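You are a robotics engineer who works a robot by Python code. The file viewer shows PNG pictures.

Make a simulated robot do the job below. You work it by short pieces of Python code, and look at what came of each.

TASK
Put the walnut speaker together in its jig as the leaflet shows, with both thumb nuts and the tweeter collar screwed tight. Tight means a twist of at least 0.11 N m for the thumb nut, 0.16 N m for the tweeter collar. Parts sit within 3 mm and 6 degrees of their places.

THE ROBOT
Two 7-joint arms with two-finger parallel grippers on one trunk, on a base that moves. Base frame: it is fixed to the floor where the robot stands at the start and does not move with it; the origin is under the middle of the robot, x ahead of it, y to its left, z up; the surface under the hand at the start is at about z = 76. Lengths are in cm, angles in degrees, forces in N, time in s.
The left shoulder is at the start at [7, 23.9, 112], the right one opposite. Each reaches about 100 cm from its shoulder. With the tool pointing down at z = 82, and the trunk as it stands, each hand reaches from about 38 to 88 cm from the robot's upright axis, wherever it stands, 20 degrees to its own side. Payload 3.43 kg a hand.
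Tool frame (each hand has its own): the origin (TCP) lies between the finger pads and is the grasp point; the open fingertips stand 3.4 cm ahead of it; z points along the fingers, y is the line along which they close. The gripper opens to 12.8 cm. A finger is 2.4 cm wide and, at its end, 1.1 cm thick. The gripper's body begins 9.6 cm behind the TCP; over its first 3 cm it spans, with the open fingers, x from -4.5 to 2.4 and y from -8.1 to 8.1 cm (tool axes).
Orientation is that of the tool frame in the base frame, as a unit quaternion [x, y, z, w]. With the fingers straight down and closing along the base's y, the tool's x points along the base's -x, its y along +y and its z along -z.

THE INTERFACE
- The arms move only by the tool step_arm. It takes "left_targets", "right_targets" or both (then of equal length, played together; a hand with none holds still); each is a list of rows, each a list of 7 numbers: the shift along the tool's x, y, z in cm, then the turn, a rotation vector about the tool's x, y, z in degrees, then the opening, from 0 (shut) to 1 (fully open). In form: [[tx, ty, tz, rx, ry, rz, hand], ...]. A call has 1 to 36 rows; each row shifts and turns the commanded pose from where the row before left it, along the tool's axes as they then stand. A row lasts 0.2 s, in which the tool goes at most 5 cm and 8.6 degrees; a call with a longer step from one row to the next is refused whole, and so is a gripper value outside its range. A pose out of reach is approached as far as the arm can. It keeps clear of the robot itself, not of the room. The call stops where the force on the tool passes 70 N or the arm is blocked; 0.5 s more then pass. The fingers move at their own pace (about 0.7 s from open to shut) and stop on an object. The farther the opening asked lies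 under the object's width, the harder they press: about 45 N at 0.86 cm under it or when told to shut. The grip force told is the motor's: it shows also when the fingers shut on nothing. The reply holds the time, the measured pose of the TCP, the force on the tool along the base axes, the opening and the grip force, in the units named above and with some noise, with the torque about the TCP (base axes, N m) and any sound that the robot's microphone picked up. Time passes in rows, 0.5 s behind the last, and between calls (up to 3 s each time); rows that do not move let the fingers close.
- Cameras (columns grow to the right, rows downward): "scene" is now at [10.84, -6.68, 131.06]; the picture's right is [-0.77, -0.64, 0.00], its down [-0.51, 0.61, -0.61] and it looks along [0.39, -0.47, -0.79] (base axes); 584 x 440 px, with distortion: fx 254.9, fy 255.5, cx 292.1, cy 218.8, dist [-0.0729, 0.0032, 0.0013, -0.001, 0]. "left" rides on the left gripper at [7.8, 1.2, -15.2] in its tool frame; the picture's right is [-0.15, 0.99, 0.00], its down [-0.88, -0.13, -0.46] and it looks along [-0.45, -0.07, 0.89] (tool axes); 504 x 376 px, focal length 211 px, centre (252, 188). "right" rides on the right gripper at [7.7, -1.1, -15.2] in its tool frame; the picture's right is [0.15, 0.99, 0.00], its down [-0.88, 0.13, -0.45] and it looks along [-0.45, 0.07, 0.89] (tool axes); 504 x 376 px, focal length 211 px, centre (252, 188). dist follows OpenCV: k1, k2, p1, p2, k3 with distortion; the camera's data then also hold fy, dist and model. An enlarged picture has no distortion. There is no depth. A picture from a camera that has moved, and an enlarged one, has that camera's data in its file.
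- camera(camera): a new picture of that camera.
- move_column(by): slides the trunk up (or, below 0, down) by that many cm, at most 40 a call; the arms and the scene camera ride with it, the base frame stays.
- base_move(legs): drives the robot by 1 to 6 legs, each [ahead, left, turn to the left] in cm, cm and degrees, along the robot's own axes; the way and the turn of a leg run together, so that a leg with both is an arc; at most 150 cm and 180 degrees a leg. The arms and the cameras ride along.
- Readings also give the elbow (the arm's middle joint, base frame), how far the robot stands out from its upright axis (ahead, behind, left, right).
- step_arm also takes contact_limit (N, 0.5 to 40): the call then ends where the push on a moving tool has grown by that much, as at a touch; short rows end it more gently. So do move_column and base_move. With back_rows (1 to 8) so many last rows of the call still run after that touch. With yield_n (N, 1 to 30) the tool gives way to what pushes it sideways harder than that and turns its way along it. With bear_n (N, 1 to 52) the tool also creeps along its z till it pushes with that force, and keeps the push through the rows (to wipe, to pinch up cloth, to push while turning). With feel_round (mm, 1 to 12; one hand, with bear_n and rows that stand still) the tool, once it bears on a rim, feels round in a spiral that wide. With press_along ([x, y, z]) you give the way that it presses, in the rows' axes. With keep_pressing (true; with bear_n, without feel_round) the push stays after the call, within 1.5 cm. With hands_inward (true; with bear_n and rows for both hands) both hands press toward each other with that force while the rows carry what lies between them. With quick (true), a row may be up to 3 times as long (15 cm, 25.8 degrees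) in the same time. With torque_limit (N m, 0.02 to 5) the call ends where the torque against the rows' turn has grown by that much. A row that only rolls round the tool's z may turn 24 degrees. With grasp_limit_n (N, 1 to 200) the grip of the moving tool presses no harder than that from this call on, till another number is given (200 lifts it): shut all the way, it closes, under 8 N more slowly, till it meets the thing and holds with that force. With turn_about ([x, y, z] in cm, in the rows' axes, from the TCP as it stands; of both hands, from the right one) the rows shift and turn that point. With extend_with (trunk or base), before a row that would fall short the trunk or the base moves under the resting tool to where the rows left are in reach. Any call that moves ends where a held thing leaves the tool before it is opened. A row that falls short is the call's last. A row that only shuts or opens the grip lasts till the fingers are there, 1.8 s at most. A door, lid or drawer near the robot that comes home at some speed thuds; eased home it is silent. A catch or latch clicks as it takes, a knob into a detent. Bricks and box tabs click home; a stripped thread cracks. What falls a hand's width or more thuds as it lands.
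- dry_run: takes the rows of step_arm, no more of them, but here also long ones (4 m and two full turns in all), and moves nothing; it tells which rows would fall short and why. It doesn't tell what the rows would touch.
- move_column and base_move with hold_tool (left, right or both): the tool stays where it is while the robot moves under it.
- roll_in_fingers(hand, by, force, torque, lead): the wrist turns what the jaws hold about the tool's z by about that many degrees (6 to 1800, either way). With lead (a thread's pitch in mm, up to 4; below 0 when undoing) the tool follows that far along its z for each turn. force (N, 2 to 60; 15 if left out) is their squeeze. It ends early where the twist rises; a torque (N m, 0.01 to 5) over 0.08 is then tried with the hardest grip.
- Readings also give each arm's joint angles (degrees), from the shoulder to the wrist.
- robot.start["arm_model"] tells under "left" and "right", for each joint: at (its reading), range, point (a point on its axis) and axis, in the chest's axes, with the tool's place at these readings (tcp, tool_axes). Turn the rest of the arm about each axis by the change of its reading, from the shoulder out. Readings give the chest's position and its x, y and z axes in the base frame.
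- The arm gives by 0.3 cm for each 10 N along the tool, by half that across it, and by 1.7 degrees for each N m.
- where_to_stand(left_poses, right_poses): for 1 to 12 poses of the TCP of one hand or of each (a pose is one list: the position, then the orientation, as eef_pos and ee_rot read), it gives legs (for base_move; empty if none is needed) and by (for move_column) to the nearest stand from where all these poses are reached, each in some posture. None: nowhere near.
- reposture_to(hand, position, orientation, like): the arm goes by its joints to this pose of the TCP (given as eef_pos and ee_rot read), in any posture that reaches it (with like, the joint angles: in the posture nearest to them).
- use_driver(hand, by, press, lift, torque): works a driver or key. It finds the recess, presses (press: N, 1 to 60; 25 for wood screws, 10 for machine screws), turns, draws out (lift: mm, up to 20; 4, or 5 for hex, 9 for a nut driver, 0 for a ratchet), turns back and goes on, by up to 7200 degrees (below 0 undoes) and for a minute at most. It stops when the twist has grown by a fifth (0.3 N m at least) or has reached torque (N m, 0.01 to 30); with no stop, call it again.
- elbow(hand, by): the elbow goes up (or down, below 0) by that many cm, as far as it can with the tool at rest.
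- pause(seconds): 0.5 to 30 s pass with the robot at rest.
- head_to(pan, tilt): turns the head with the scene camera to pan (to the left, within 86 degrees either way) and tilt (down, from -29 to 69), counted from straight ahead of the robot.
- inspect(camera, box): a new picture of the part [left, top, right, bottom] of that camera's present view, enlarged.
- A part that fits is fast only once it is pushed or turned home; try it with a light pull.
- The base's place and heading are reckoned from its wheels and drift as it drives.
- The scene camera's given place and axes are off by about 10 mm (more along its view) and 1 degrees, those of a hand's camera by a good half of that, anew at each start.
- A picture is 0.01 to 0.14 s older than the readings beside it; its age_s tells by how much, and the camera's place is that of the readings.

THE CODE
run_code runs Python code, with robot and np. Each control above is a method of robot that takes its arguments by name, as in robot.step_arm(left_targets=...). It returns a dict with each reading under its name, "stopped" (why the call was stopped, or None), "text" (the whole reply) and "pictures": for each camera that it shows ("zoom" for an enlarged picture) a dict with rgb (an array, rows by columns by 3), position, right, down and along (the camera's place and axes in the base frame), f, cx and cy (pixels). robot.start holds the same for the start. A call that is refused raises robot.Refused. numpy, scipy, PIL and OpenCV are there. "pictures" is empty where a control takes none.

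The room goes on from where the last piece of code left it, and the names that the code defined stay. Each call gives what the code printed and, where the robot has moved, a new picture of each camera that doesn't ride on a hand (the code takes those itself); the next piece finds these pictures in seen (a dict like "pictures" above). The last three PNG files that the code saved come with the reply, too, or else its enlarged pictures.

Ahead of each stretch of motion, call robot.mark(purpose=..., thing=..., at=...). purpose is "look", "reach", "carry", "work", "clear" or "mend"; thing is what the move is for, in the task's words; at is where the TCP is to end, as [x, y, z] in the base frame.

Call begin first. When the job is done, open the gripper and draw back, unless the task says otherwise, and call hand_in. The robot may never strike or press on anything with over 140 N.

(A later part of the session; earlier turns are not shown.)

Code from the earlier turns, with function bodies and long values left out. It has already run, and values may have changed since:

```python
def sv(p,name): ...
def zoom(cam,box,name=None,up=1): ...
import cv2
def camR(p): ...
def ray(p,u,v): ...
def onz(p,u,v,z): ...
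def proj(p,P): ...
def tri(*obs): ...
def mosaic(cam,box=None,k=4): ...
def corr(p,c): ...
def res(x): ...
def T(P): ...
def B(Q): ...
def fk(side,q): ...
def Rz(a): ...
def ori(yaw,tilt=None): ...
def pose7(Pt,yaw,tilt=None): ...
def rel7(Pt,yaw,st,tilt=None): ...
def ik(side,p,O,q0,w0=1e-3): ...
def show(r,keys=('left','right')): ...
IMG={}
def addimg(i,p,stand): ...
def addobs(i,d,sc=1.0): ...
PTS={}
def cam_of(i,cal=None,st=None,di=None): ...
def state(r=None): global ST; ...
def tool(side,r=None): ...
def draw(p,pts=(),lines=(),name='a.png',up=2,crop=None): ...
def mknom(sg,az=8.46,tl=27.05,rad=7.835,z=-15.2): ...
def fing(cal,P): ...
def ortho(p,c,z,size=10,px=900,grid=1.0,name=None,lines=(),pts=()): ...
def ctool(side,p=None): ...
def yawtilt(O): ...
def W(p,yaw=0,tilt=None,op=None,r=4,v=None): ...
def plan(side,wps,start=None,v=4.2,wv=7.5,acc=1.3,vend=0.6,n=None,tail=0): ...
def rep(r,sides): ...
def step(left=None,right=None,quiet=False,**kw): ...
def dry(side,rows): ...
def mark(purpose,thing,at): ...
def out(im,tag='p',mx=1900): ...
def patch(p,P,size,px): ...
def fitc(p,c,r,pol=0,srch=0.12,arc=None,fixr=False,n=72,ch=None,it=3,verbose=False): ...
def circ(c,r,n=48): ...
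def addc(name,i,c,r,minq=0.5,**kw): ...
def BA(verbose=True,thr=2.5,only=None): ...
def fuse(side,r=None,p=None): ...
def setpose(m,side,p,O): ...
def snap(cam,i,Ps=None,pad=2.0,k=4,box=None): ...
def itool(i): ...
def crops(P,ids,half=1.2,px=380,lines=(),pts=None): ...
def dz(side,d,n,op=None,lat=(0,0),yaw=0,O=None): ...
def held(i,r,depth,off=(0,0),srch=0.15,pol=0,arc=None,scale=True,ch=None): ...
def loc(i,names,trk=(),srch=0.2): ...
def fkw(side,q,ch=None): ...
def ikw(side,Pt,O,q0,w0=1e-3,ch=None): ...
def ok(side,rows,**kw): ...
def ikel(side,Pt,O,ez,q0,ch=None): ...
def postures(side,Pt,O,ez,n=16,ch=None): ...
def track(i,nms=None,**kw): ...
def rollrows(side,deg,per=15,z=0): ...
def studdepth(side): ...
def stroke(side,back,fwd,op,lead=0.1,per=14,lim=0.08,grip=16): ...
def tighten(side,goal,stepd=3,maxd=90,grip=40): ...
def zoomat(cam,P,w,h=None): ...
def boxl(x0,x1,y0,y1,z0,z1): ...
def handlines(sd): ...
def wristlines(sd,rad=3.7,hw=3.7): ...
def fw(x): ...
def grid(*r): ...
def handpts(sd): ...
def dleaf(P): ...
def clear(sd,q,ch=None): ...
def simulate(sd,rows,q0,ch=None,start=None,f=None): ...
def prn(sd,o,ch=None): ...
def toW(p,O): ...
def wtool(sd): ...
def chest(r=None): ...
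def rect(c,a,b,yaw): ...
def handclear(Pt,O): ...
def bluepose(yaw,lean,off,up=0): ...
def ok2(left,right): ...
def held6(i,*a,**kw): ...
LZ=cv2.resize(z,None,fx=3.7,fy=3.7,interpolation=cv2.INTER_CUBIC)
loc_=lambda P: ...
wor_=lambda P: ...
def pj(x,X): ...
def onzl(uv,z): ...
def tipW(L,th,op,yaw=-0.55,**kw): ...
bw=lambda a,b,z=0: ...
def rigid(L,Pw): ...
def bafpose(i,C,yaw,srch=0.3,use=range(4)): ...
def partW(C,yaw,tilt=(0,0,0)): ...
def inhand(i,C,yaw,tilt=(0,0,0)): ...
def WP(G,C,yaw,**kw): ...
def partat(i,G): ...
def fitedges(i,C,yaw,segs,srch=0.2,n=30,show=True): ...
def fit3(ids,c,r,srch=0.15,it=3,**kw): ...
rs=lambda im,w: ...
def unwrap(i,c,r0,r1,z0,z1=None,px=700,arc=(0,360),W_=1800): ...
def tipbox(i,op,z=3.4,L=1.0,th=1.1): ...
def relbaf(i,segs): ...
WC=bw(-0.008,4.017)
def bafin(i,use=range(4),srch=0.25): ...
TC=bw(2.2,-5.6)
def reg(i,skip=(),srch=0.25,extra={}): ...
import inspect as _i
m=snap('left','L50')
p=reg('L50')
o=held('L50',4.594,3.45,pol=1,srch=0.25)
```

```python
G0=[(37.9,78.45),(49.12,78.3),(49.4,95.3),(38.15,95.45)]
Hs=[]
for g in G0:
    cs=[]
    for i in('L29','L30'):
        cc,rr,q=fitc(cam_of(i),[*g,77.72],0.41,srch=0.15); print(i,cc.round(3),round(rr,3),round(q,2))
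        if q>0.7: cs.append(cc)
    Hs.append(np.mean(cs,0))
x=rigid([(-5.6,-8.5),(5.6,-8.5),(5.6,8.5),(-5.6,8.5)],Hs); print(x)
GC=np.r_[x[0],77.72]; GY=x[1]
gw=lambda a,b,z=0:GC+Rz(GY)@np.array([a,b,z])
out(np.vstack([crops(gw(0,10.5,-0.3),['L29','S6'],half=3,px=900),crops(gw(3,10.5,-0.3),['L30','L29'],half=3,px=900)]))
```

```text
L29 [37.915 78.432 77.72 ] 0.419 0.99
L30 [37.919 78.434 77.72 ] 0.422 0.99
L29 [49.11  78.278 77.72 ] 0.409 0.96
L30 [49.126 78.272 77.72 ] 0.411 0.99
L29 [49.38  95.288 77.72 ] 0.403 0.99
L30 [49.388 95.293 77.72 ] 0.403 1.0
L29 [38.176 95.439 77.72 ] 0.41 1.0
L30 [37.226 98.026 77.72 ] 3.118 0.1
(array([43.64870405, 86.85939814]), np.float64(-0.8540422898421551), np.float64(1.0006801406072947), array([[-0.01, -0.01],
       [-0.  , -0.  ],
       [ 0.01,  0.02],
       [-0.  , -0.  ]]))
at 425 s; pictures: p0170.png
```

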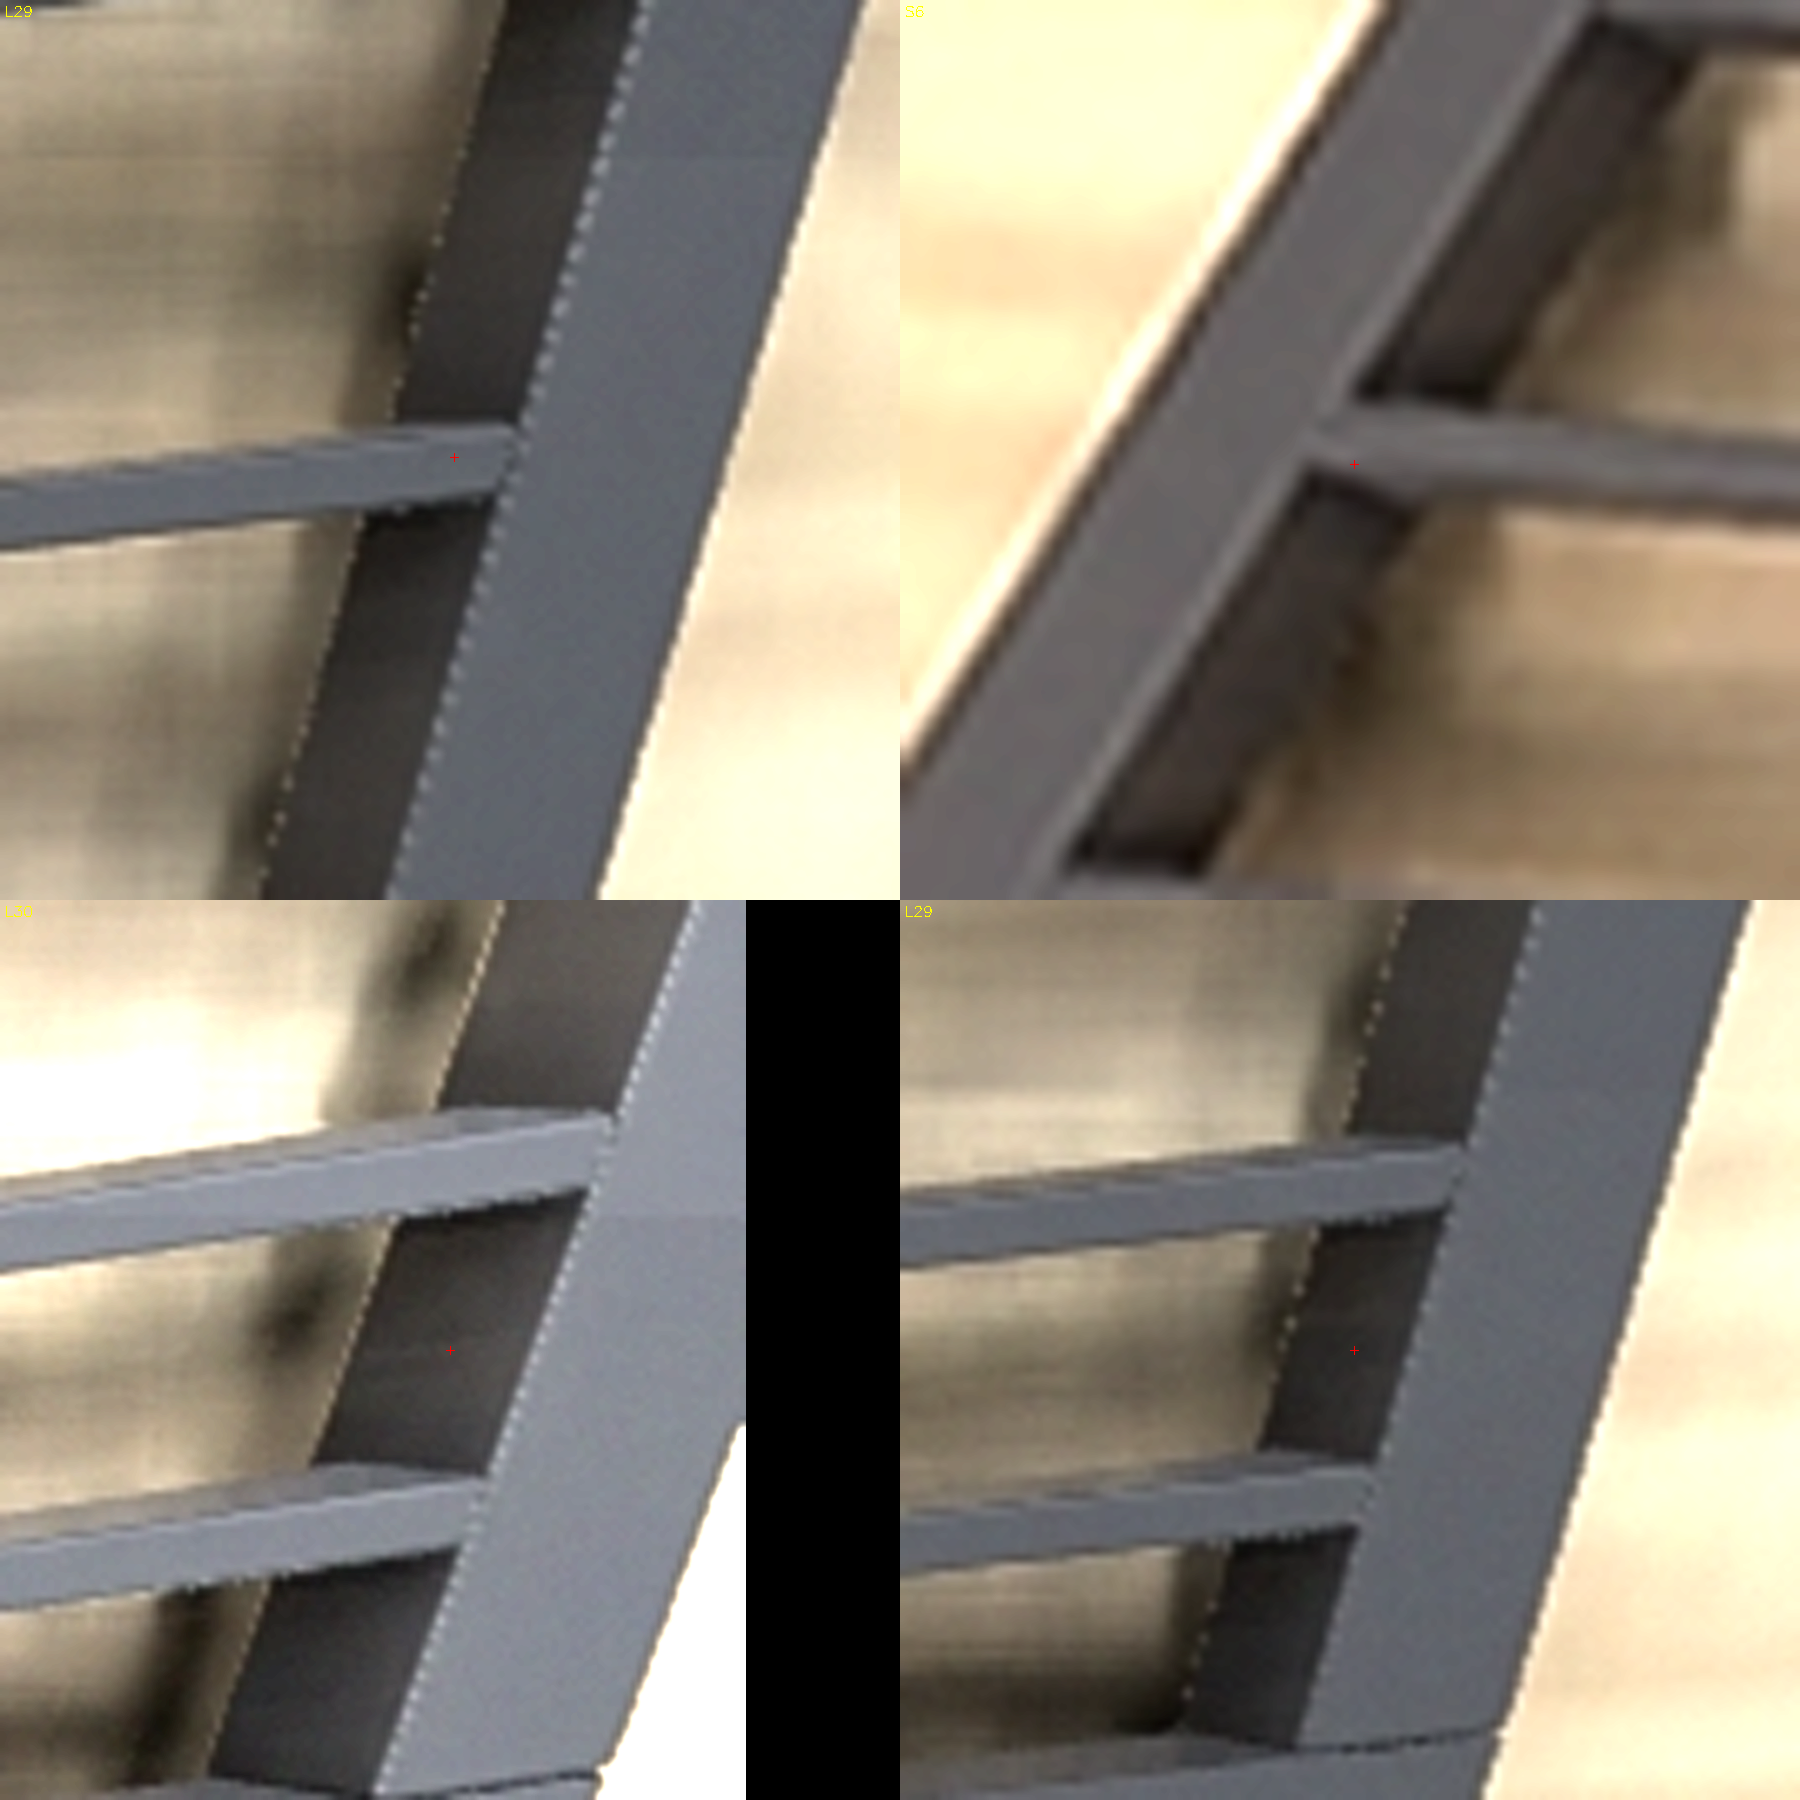

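```python
wl=[W([41.6,33,95.5],89.8,op=9.0,r=4),W([43,50,96],89.5,op=4,r=10),W([43.65,84,90],89.15,op=1.1,r=8),W([43.65,86.86,83.5],89.15,op=1.1)]
rl=plan('left',wl,start=itool('L50')); print(len(rl))
prn('left',simulate('left',rl,ST['left_joint angles'])[::2])
print(robot.dry_run(left_targets=rl)['text'][:300])
m=snap('right','R52'); o=held('R52',1.59,4.1,off=(-0.05,0.23),scale=False); print(T(itool('R52')[0])); out(m)
```

```text
18
[41.2 32.9 92.7] [66, 27, -104, 134, -122, 88, 22] 0.0 [ 51.  65. 119.] [31.7 21.3 40.5 42.7]
[41.6 37.5 95.8] [70, 34, -102, 140, -119, 88, 19] 0.0 [ 50.  70. 122.] [28.7 23.9 40.1 42.4]
[42.2 45.5 95.9] [71, 48, -104, 142, -120, 83, 8] 0.0 [ 44.  79. 125.] [22.8 28.9 39.5 41.7]
[42.6 53.6 95.4] [72, 63, -106, 141, -121, 77, -6] 0.0 [ 37.  86. 128.] [18.3 30.8 39.1 41.3]
[42.8 61.6 94.1] [72, 75, -108, 137, -120, 71, -21] 0.0 [ 29.  90. 130.] [16.5 29.2 38.9 41.1]
[43.  69.6 92.7] [72, 84, -109, 129, -116, 64, -37] 0.0 [ 23.  92. 132.] [15.7 28.4 38.7 41. ]
[43.1 77.6 91.3] [72, 89, -109, 120, -111, 58, -53] 0.0 [ 19.  92. 133.] [14.8 27.5 38.6 40.8]
[43.2 84.5 88.4] [70, 90, -111, 108, -105, 52, -66] 0.0 [ 18.  92. 134.] [13.3 26.  38.5 40.7]
[43.2 86.7 84.5] [67, 87, -113, 101, -103, 45, -70] 0.0 [ 20.  92. 132.] [11.4 24.  38.4 40.7]
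every row is in reach
held [-0.055  0.22  -4.1  ] r 1.592 q 1.0 scaled [-0.055  0.22  -4.1  ]
[39.60091453  8.65501665 81.22308389]
at 425 s; pictures: scene, p0171.png
```

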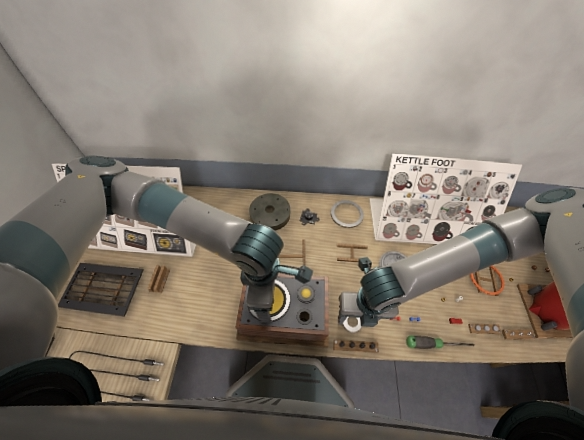

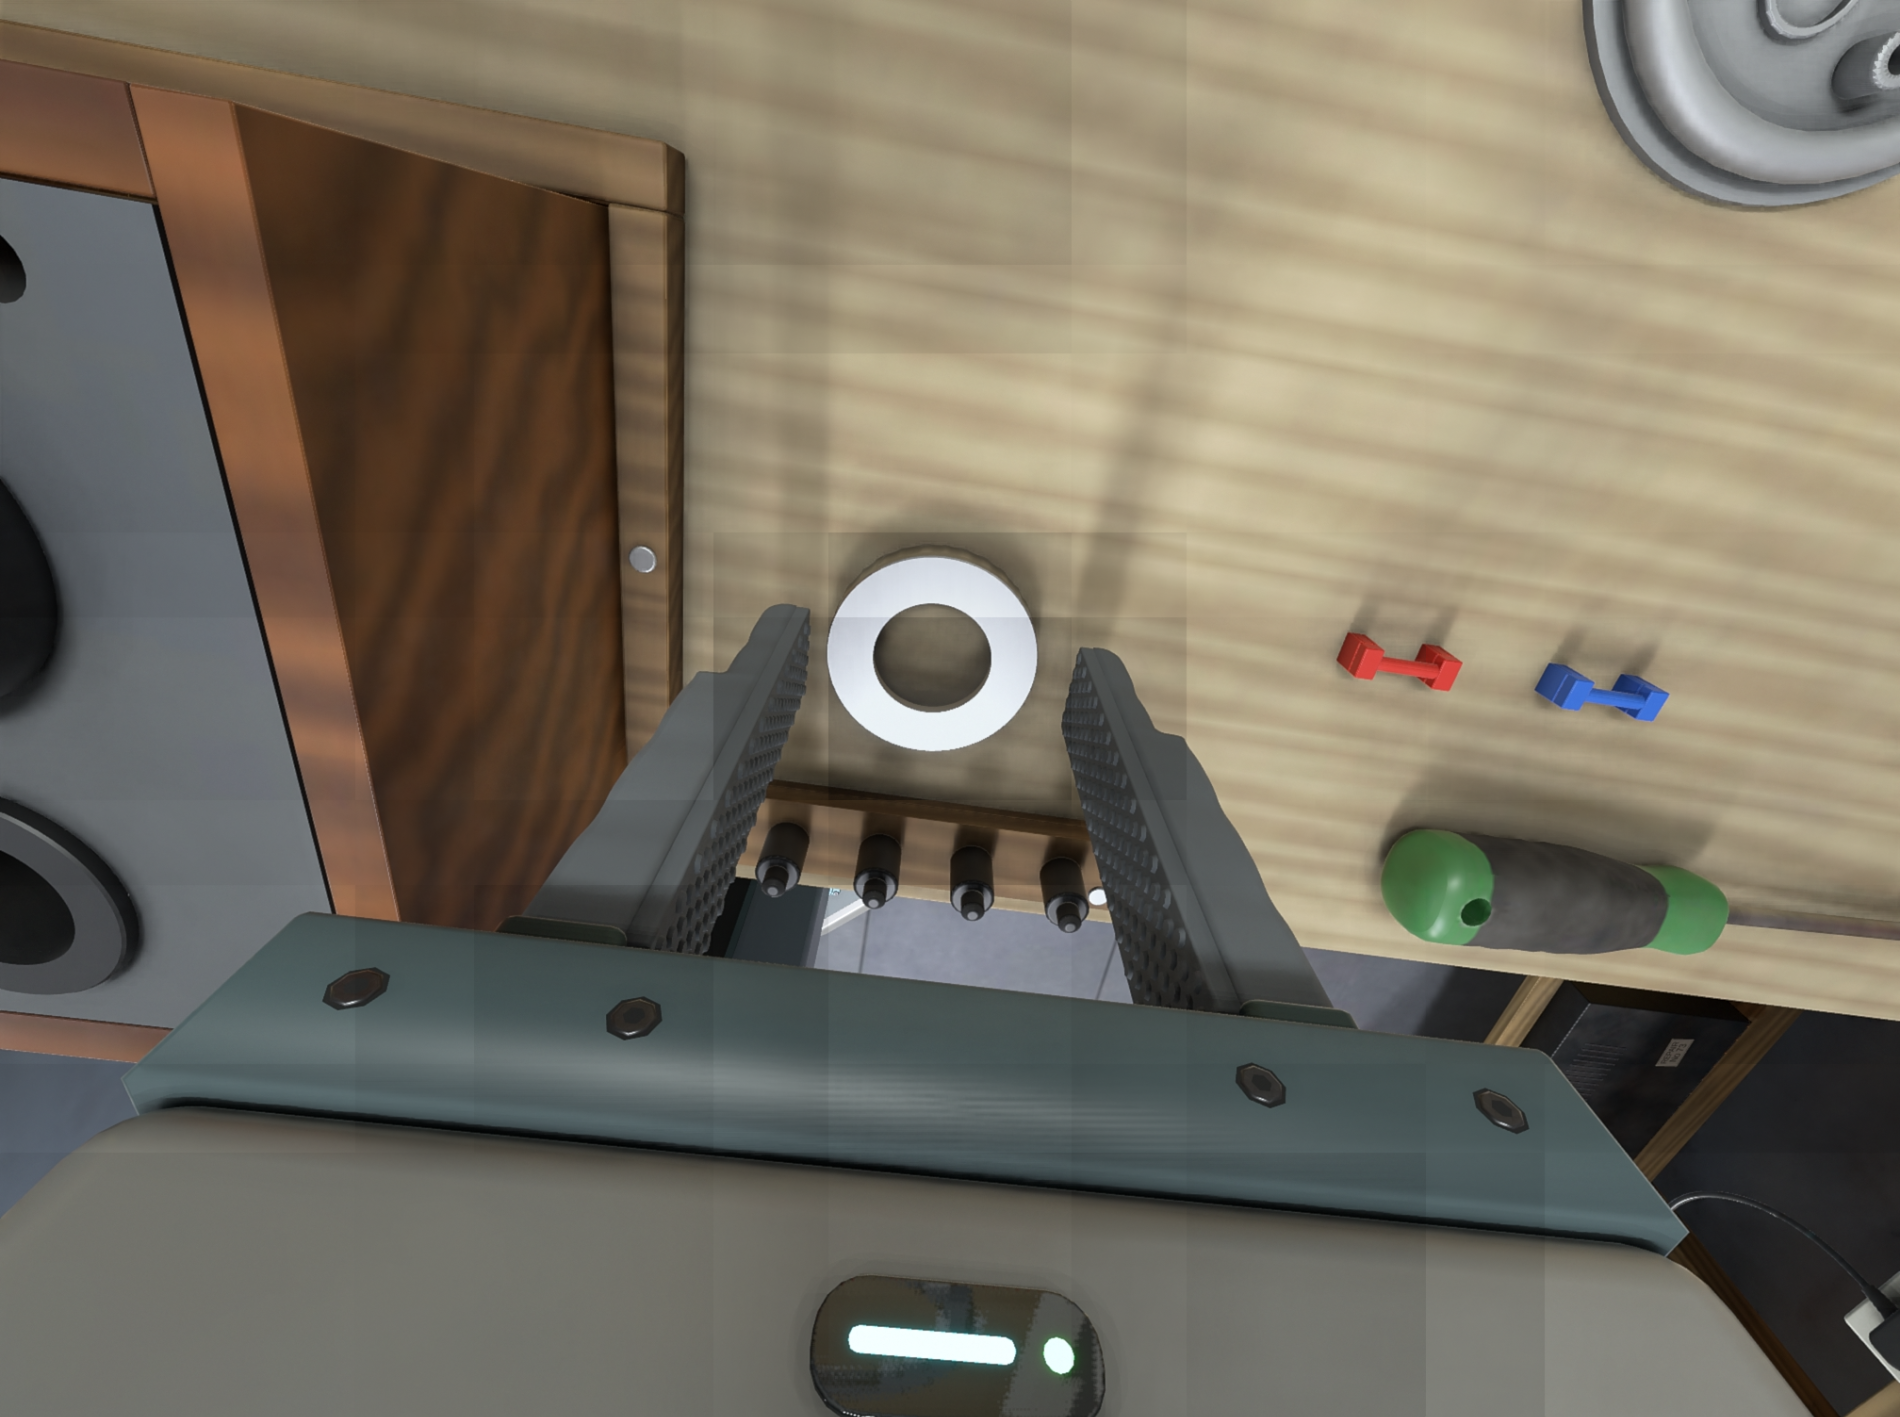

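```python
c=cam_of('L29'); s=2016/1900
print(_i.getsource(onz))
for uv in[(1775,705),(1899,400)]:
    print(T(onz(c,(uv[0]*s,uv[1]*s),75.92)))
out(IMG['S6']); out(IMG['S1'])
```

```text
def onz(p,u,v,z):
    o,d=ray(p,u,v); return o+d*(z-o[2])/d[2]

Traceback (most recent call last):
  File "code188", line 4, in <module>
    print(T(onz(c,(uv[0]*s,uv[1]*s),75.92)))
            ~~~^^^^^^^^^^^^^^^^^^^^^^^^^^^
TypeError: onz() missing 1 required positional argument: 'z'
at 425 s; pictures: none, as the robot has not moved
```

```python
for uv in[(1775,705),(1899,400)]:
    print(T(onz(c,uv[0]*s,uv[1]*s,75.92)))
out(IMG['S6']); out(seen['scene']['rgb'] if False else cv2.resize(seen['scene']['rgb'],None,fx=2.5,fy=2.5))
```

```text
[ 63.55899455 108.91264206  75.92      ]
[ 49.00749375 108.97414935  75.92      ]
at 425 s; pictures: p0172.png, p0173.png
```

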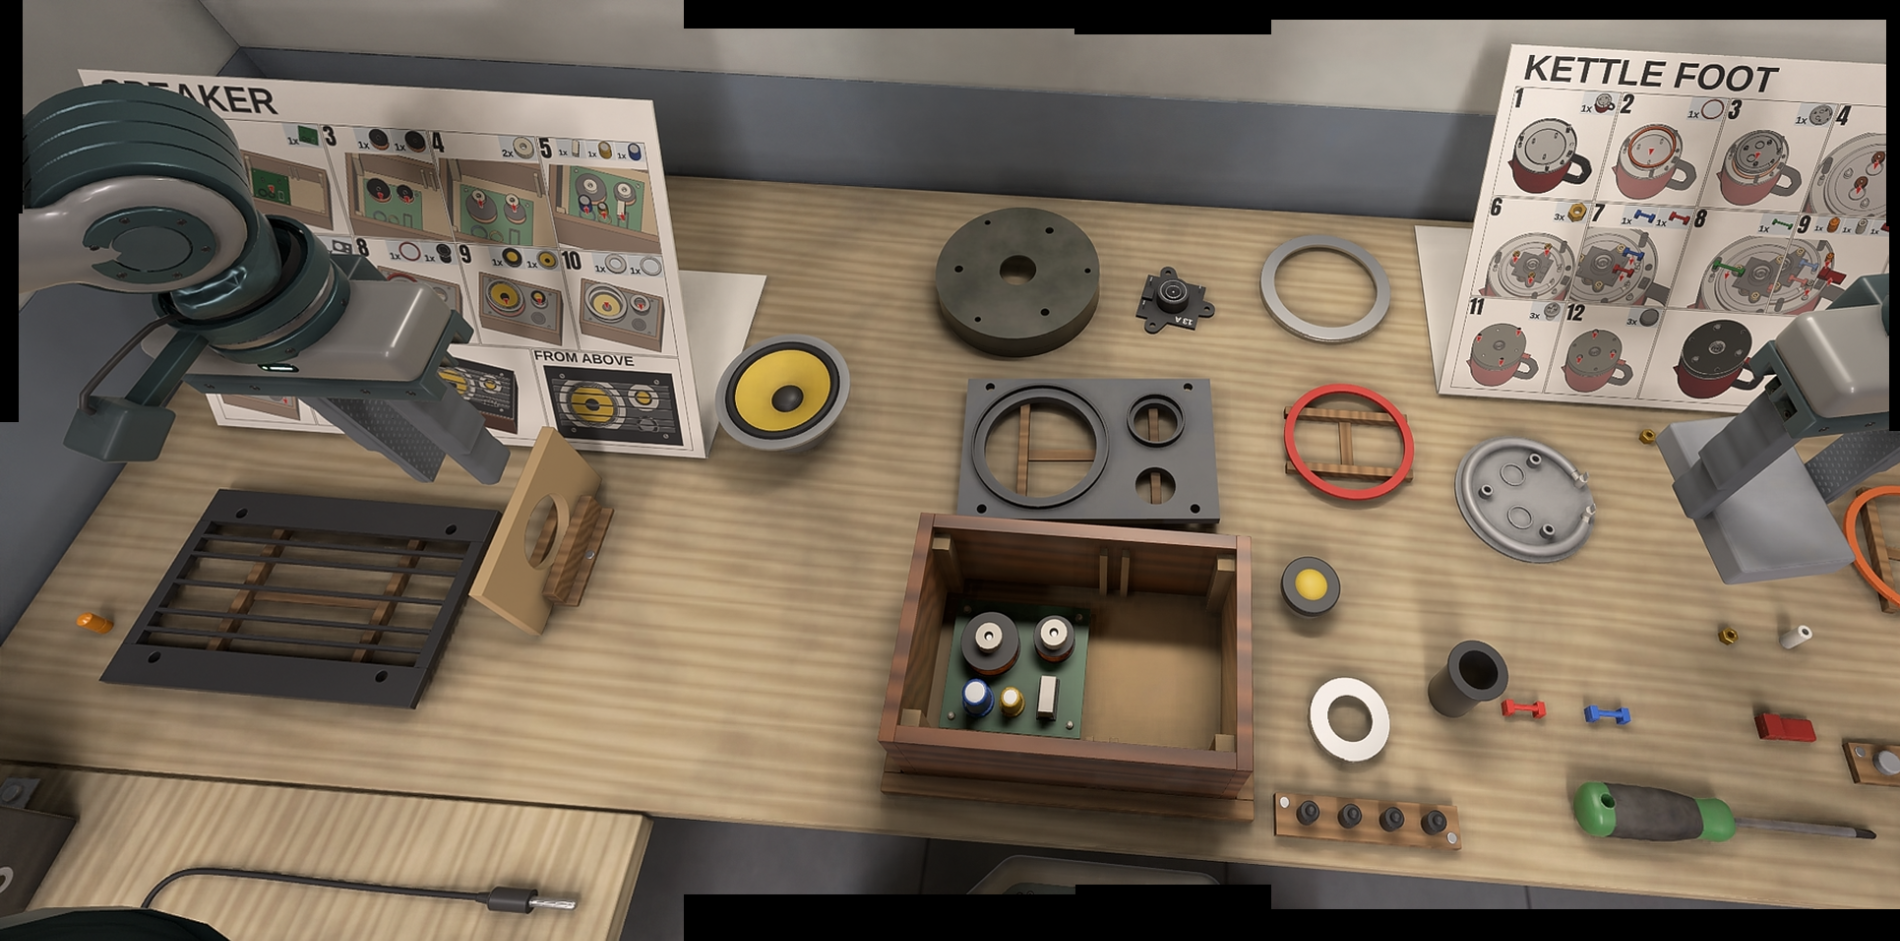

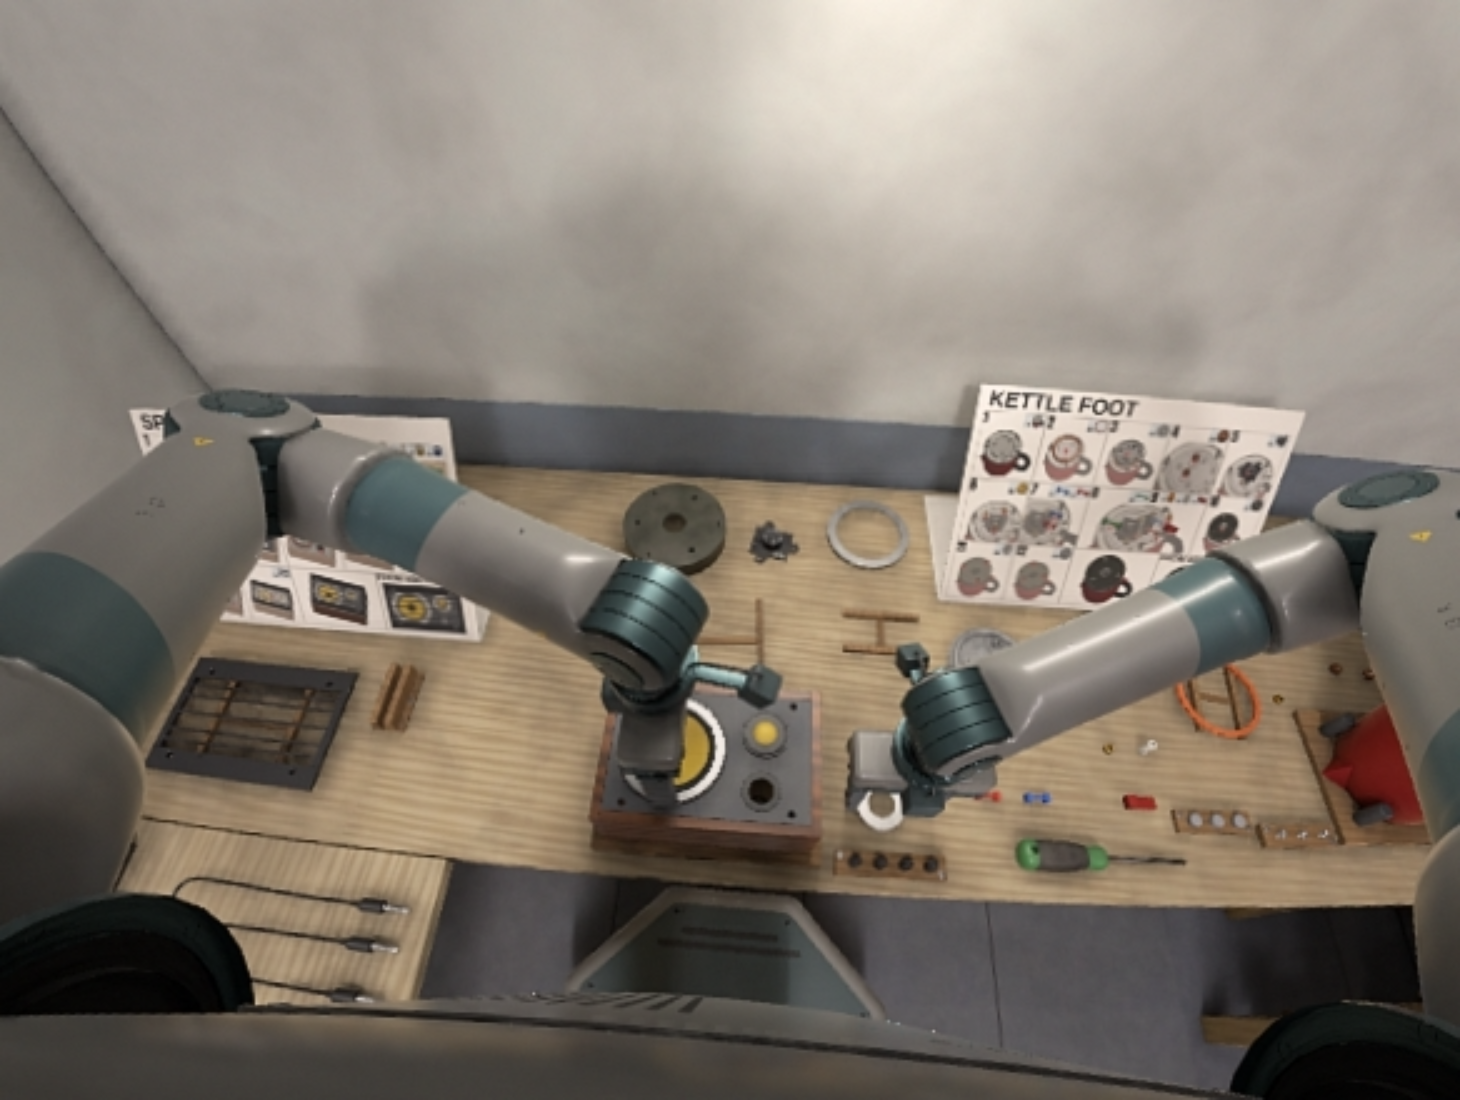

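```python
mark('reach','tweeter collar',[39.55,8.87,80.05])
rr=dz('right',1.15,4,op=6.8,lat=(-0.05,0.2)); rr=rr+[[0,0,0,0,0,0,6.8/12.8]]*2+[[0]*7]*6
ok2(rl,rr); r=step(left=rl,right=rr,grasp_limit_n=25)
m=snap('right','R53'); o=held('R53',1.59,2.95,srch=0.25); out(m); m=snap('left','L51'); out(m)
```

```text
t 429.9 stopped: None ["left joints allow a turn about the tool's z of: [100.0, -240.0]", "right joints allow a turn about the tool's z of: [350.0, -120.0]"] chest z 135.91
  left [44.14 86.86 83.47] yaw 88.99 tilt [ 0.13 -0.  ] eef [44.16 86.83 83.5 ] F [ 0.1 -0.3 -0.2] M [-0.01 -0.   -0.03] op 1.09 g 0.1 q [60, 86, -107, 99, -103, 44, -70] elb [ 21.  92. 132.]
  right [39.76  8.84 80.22] yaw 179.68 tilt [-0.07  0.23] eef [39.64  8.76 80.04] F [1.  0.9 1.9] M [ 0.    0.04 -0.02] op 5.62 g 26.6 q [67, 33, -127, 125, 41, -66, -71] elb [ 47. -20. 119.]
held [ 2.90e-02 -1.00e-03 -2.95e+00] r 1.594 q 1.0 scaled [ 4.700e-02  2.000e-03 -2.908e+00]
at 430 s; pictures: scene, p0174.png, p0175.png
```

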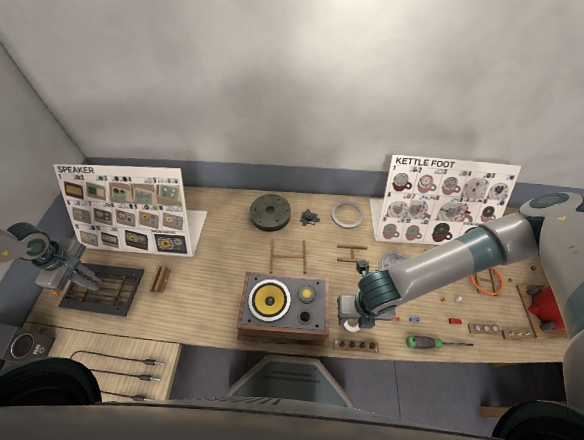

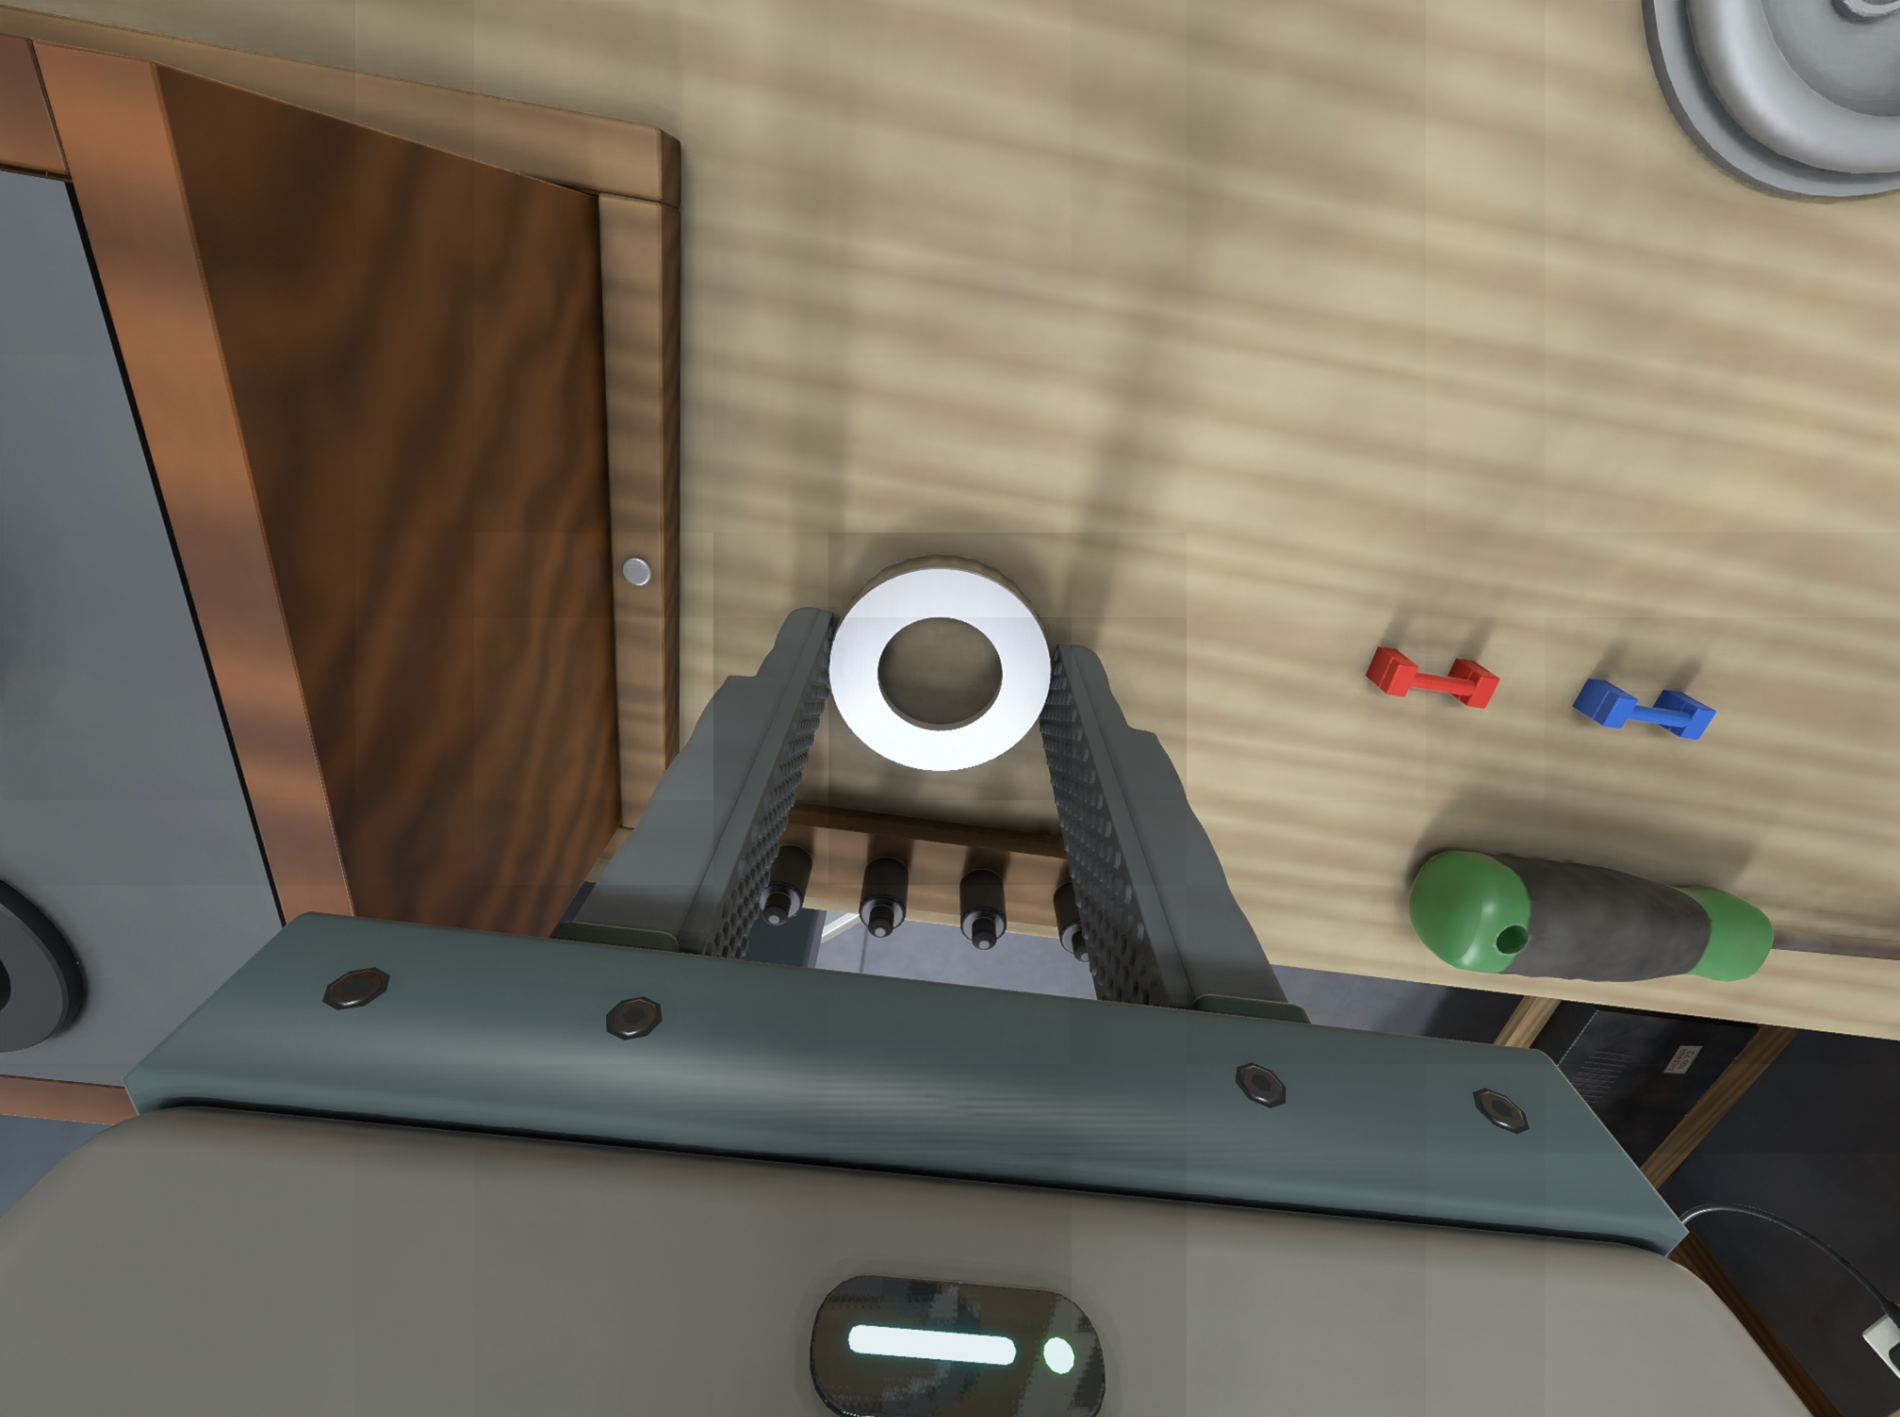

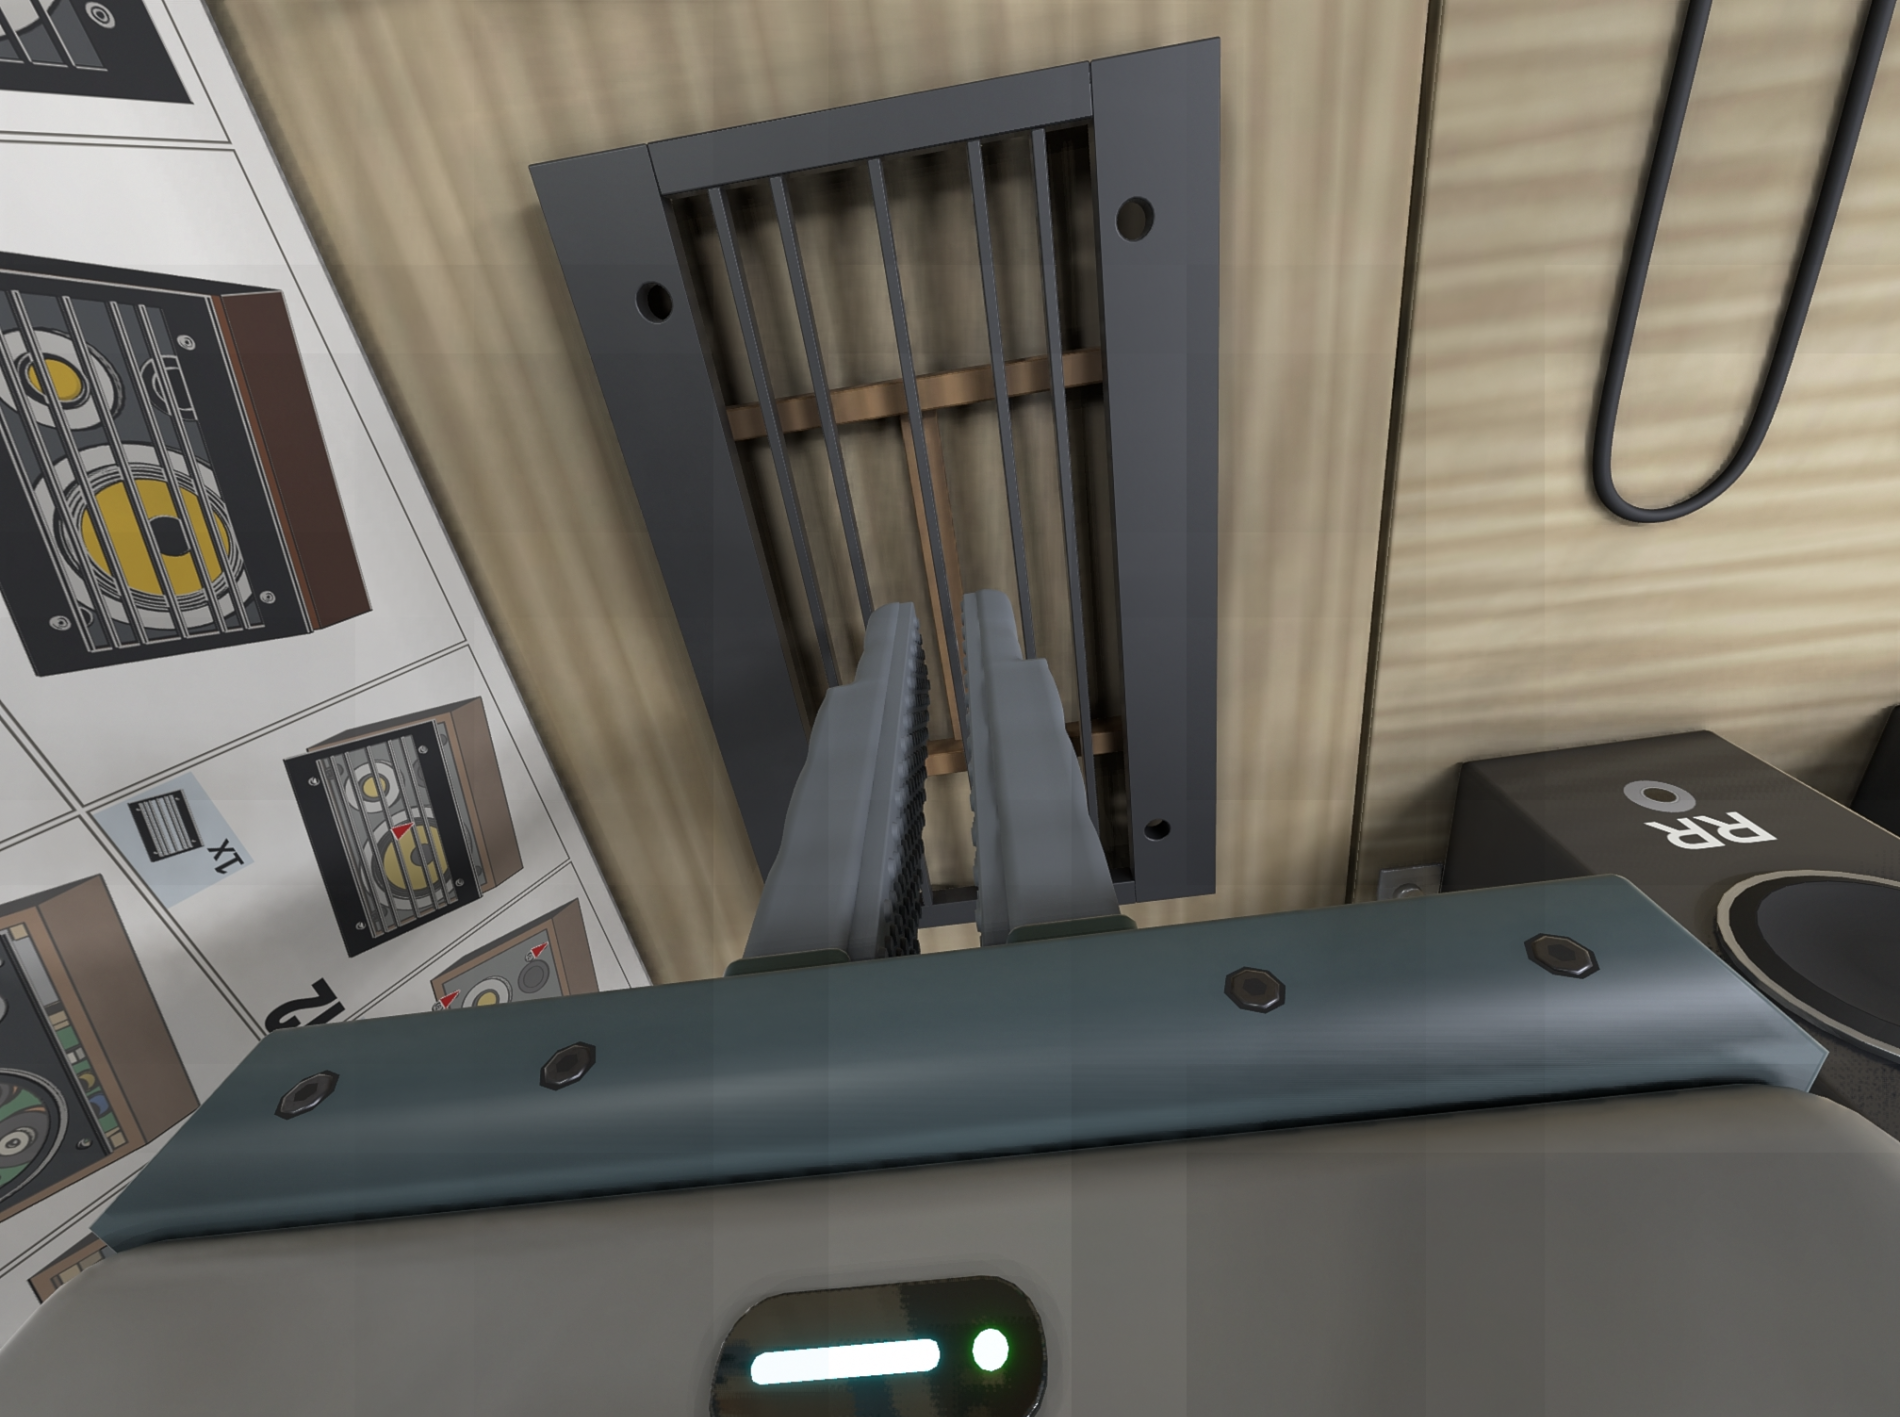

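```python
m=snap('scene','S17',box=[60,195,200,262]); out(m)
print(TC)
GCo=np.array([0.03,0,-2.95])
wr=[W([40.0,8.6,85],180,r=3),W([44,9,92.5],190,r=5),W([44.5,16,94.6],205,r=4),W([TC[0],TC[1]-0.3,94.2],215,r=1.0),W([TC[0],TC[1],93.0],215)]
rr=plan('right',wr,start=itool('R53')); print(len(rr))
o=simulate('right',rr,ST['right_joint angles']); prn('right',o)
print(robot.dry_run(right_targets=rr+[[0,0,0,0,0,20,0]]*15)['text'][:600])
```

```text
[43.5459503  22.82289414 86.95      ]
10
[39.4  8.9 81.5] [68, 33, -127, 127, 42, -67, -71] 0.0 [ 47. -20. 121.] [49.4 55.7 38.4 44.5]
[39.8  8.8 84. ] [71, 34, -126, 130, 45, -68, -71] 0.0 [ 47. -21. 122.] [49.9 56.3 38.1 44.1]
[41.2  8.9 87.5] [76, 34, -126, 132, 50, -69, -75] 0.0 [ 48. -21. 125.] [50.1 56.5 36.8 42.8]
[43.   9.5 91. ] [82, 34, -124, 134, 56, -68, -81] 0.0 [ 50. -20. 129.] [49.8 56.1 35.1 41. ]
[44.  11.8 93.2] [85, 30, -123, 133, 60, -68, -86] 0.0 [ 51. -18. 131.] [48.  54.4 34.4 40. ]
[44.1 15.  94.1] [86, 25, -122, 132, 63, -68, -90] 0.0 [ 53. -14. 132.] [44.6 51.8 34.7 39.8]
[44.  18.3 94.4] [86, 20, -121, 131, 65, -69, -93] 0.0 [ 54. -11. 132.] [41.6 49.4 35.3 40. ]
[43.6 21.  94.3] [86, 15, -120, 129, 66, -69, -95] 0.0 [ 55.  -8. 131.] [39.4 47.4 36.1 40.4]
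[43.4 22.7 93.9] [85, 13, -120, 127, 66, -69, -96] 0.0 [ 56.  -6. 131.] [38.  46.1 36.6 40.6]
[43.3 23.  93. ] [84, 12, -121, 126, 65, -69, -96] 0.0 [ 56.  -5. 130.] [37.5 45.6 36.6 40.6]
every row is in reach
at 430 s; pictures: scene, p0176.png
```

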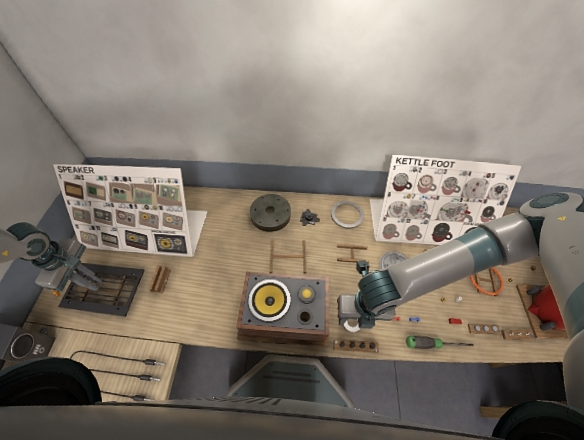

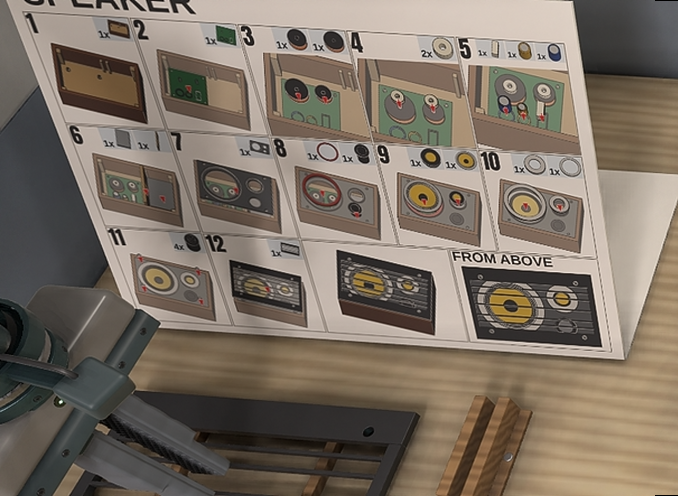

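```python
mark('carry','tweeter collar',[TC[0],TC[1],91.7])
r=step(right=ok('right',rr))
m=snap('right','R54'); p=reg('R54'); o=held('R54',1.59,2.95,srch=0.25,scale=False); print(p+o[0]-TC); out(m)
```

```text
t 432.3 stopped: None ["right joints allow a turn about the tool's z of: [290.0, -90.0]"] chest z 136.05
  right [43.95 23.   92.94] yaw -145.52 tilt [ 0.23 -0.09] eef [43.85 22.77 92.94] F [-1.4 -0.2 -1.1] M [0.02 0.02 0.  ] op 5.62 g 26.1 q [84, 12, -120, 126, 65, -68, -96] elb [ 56.  -6. 130.]
R54 ['hFL', 'hFR', 'hBR', 'hBL'] res px 0.1 d [ 0.13 -0.04  0.05 -0.01 -0.04  0.01] tool [43.674 22.864 92.879] -145.31 [ 0.22 -0.09]
held [ 0.113  0.115 -2.95 ] r 1.51 q 0.6 scaled [ 0.113  0.115 -2.95 ]
[0.241936   0.15583855 2.97854253]
at 432 s; pictures: scene, p0177.png
```

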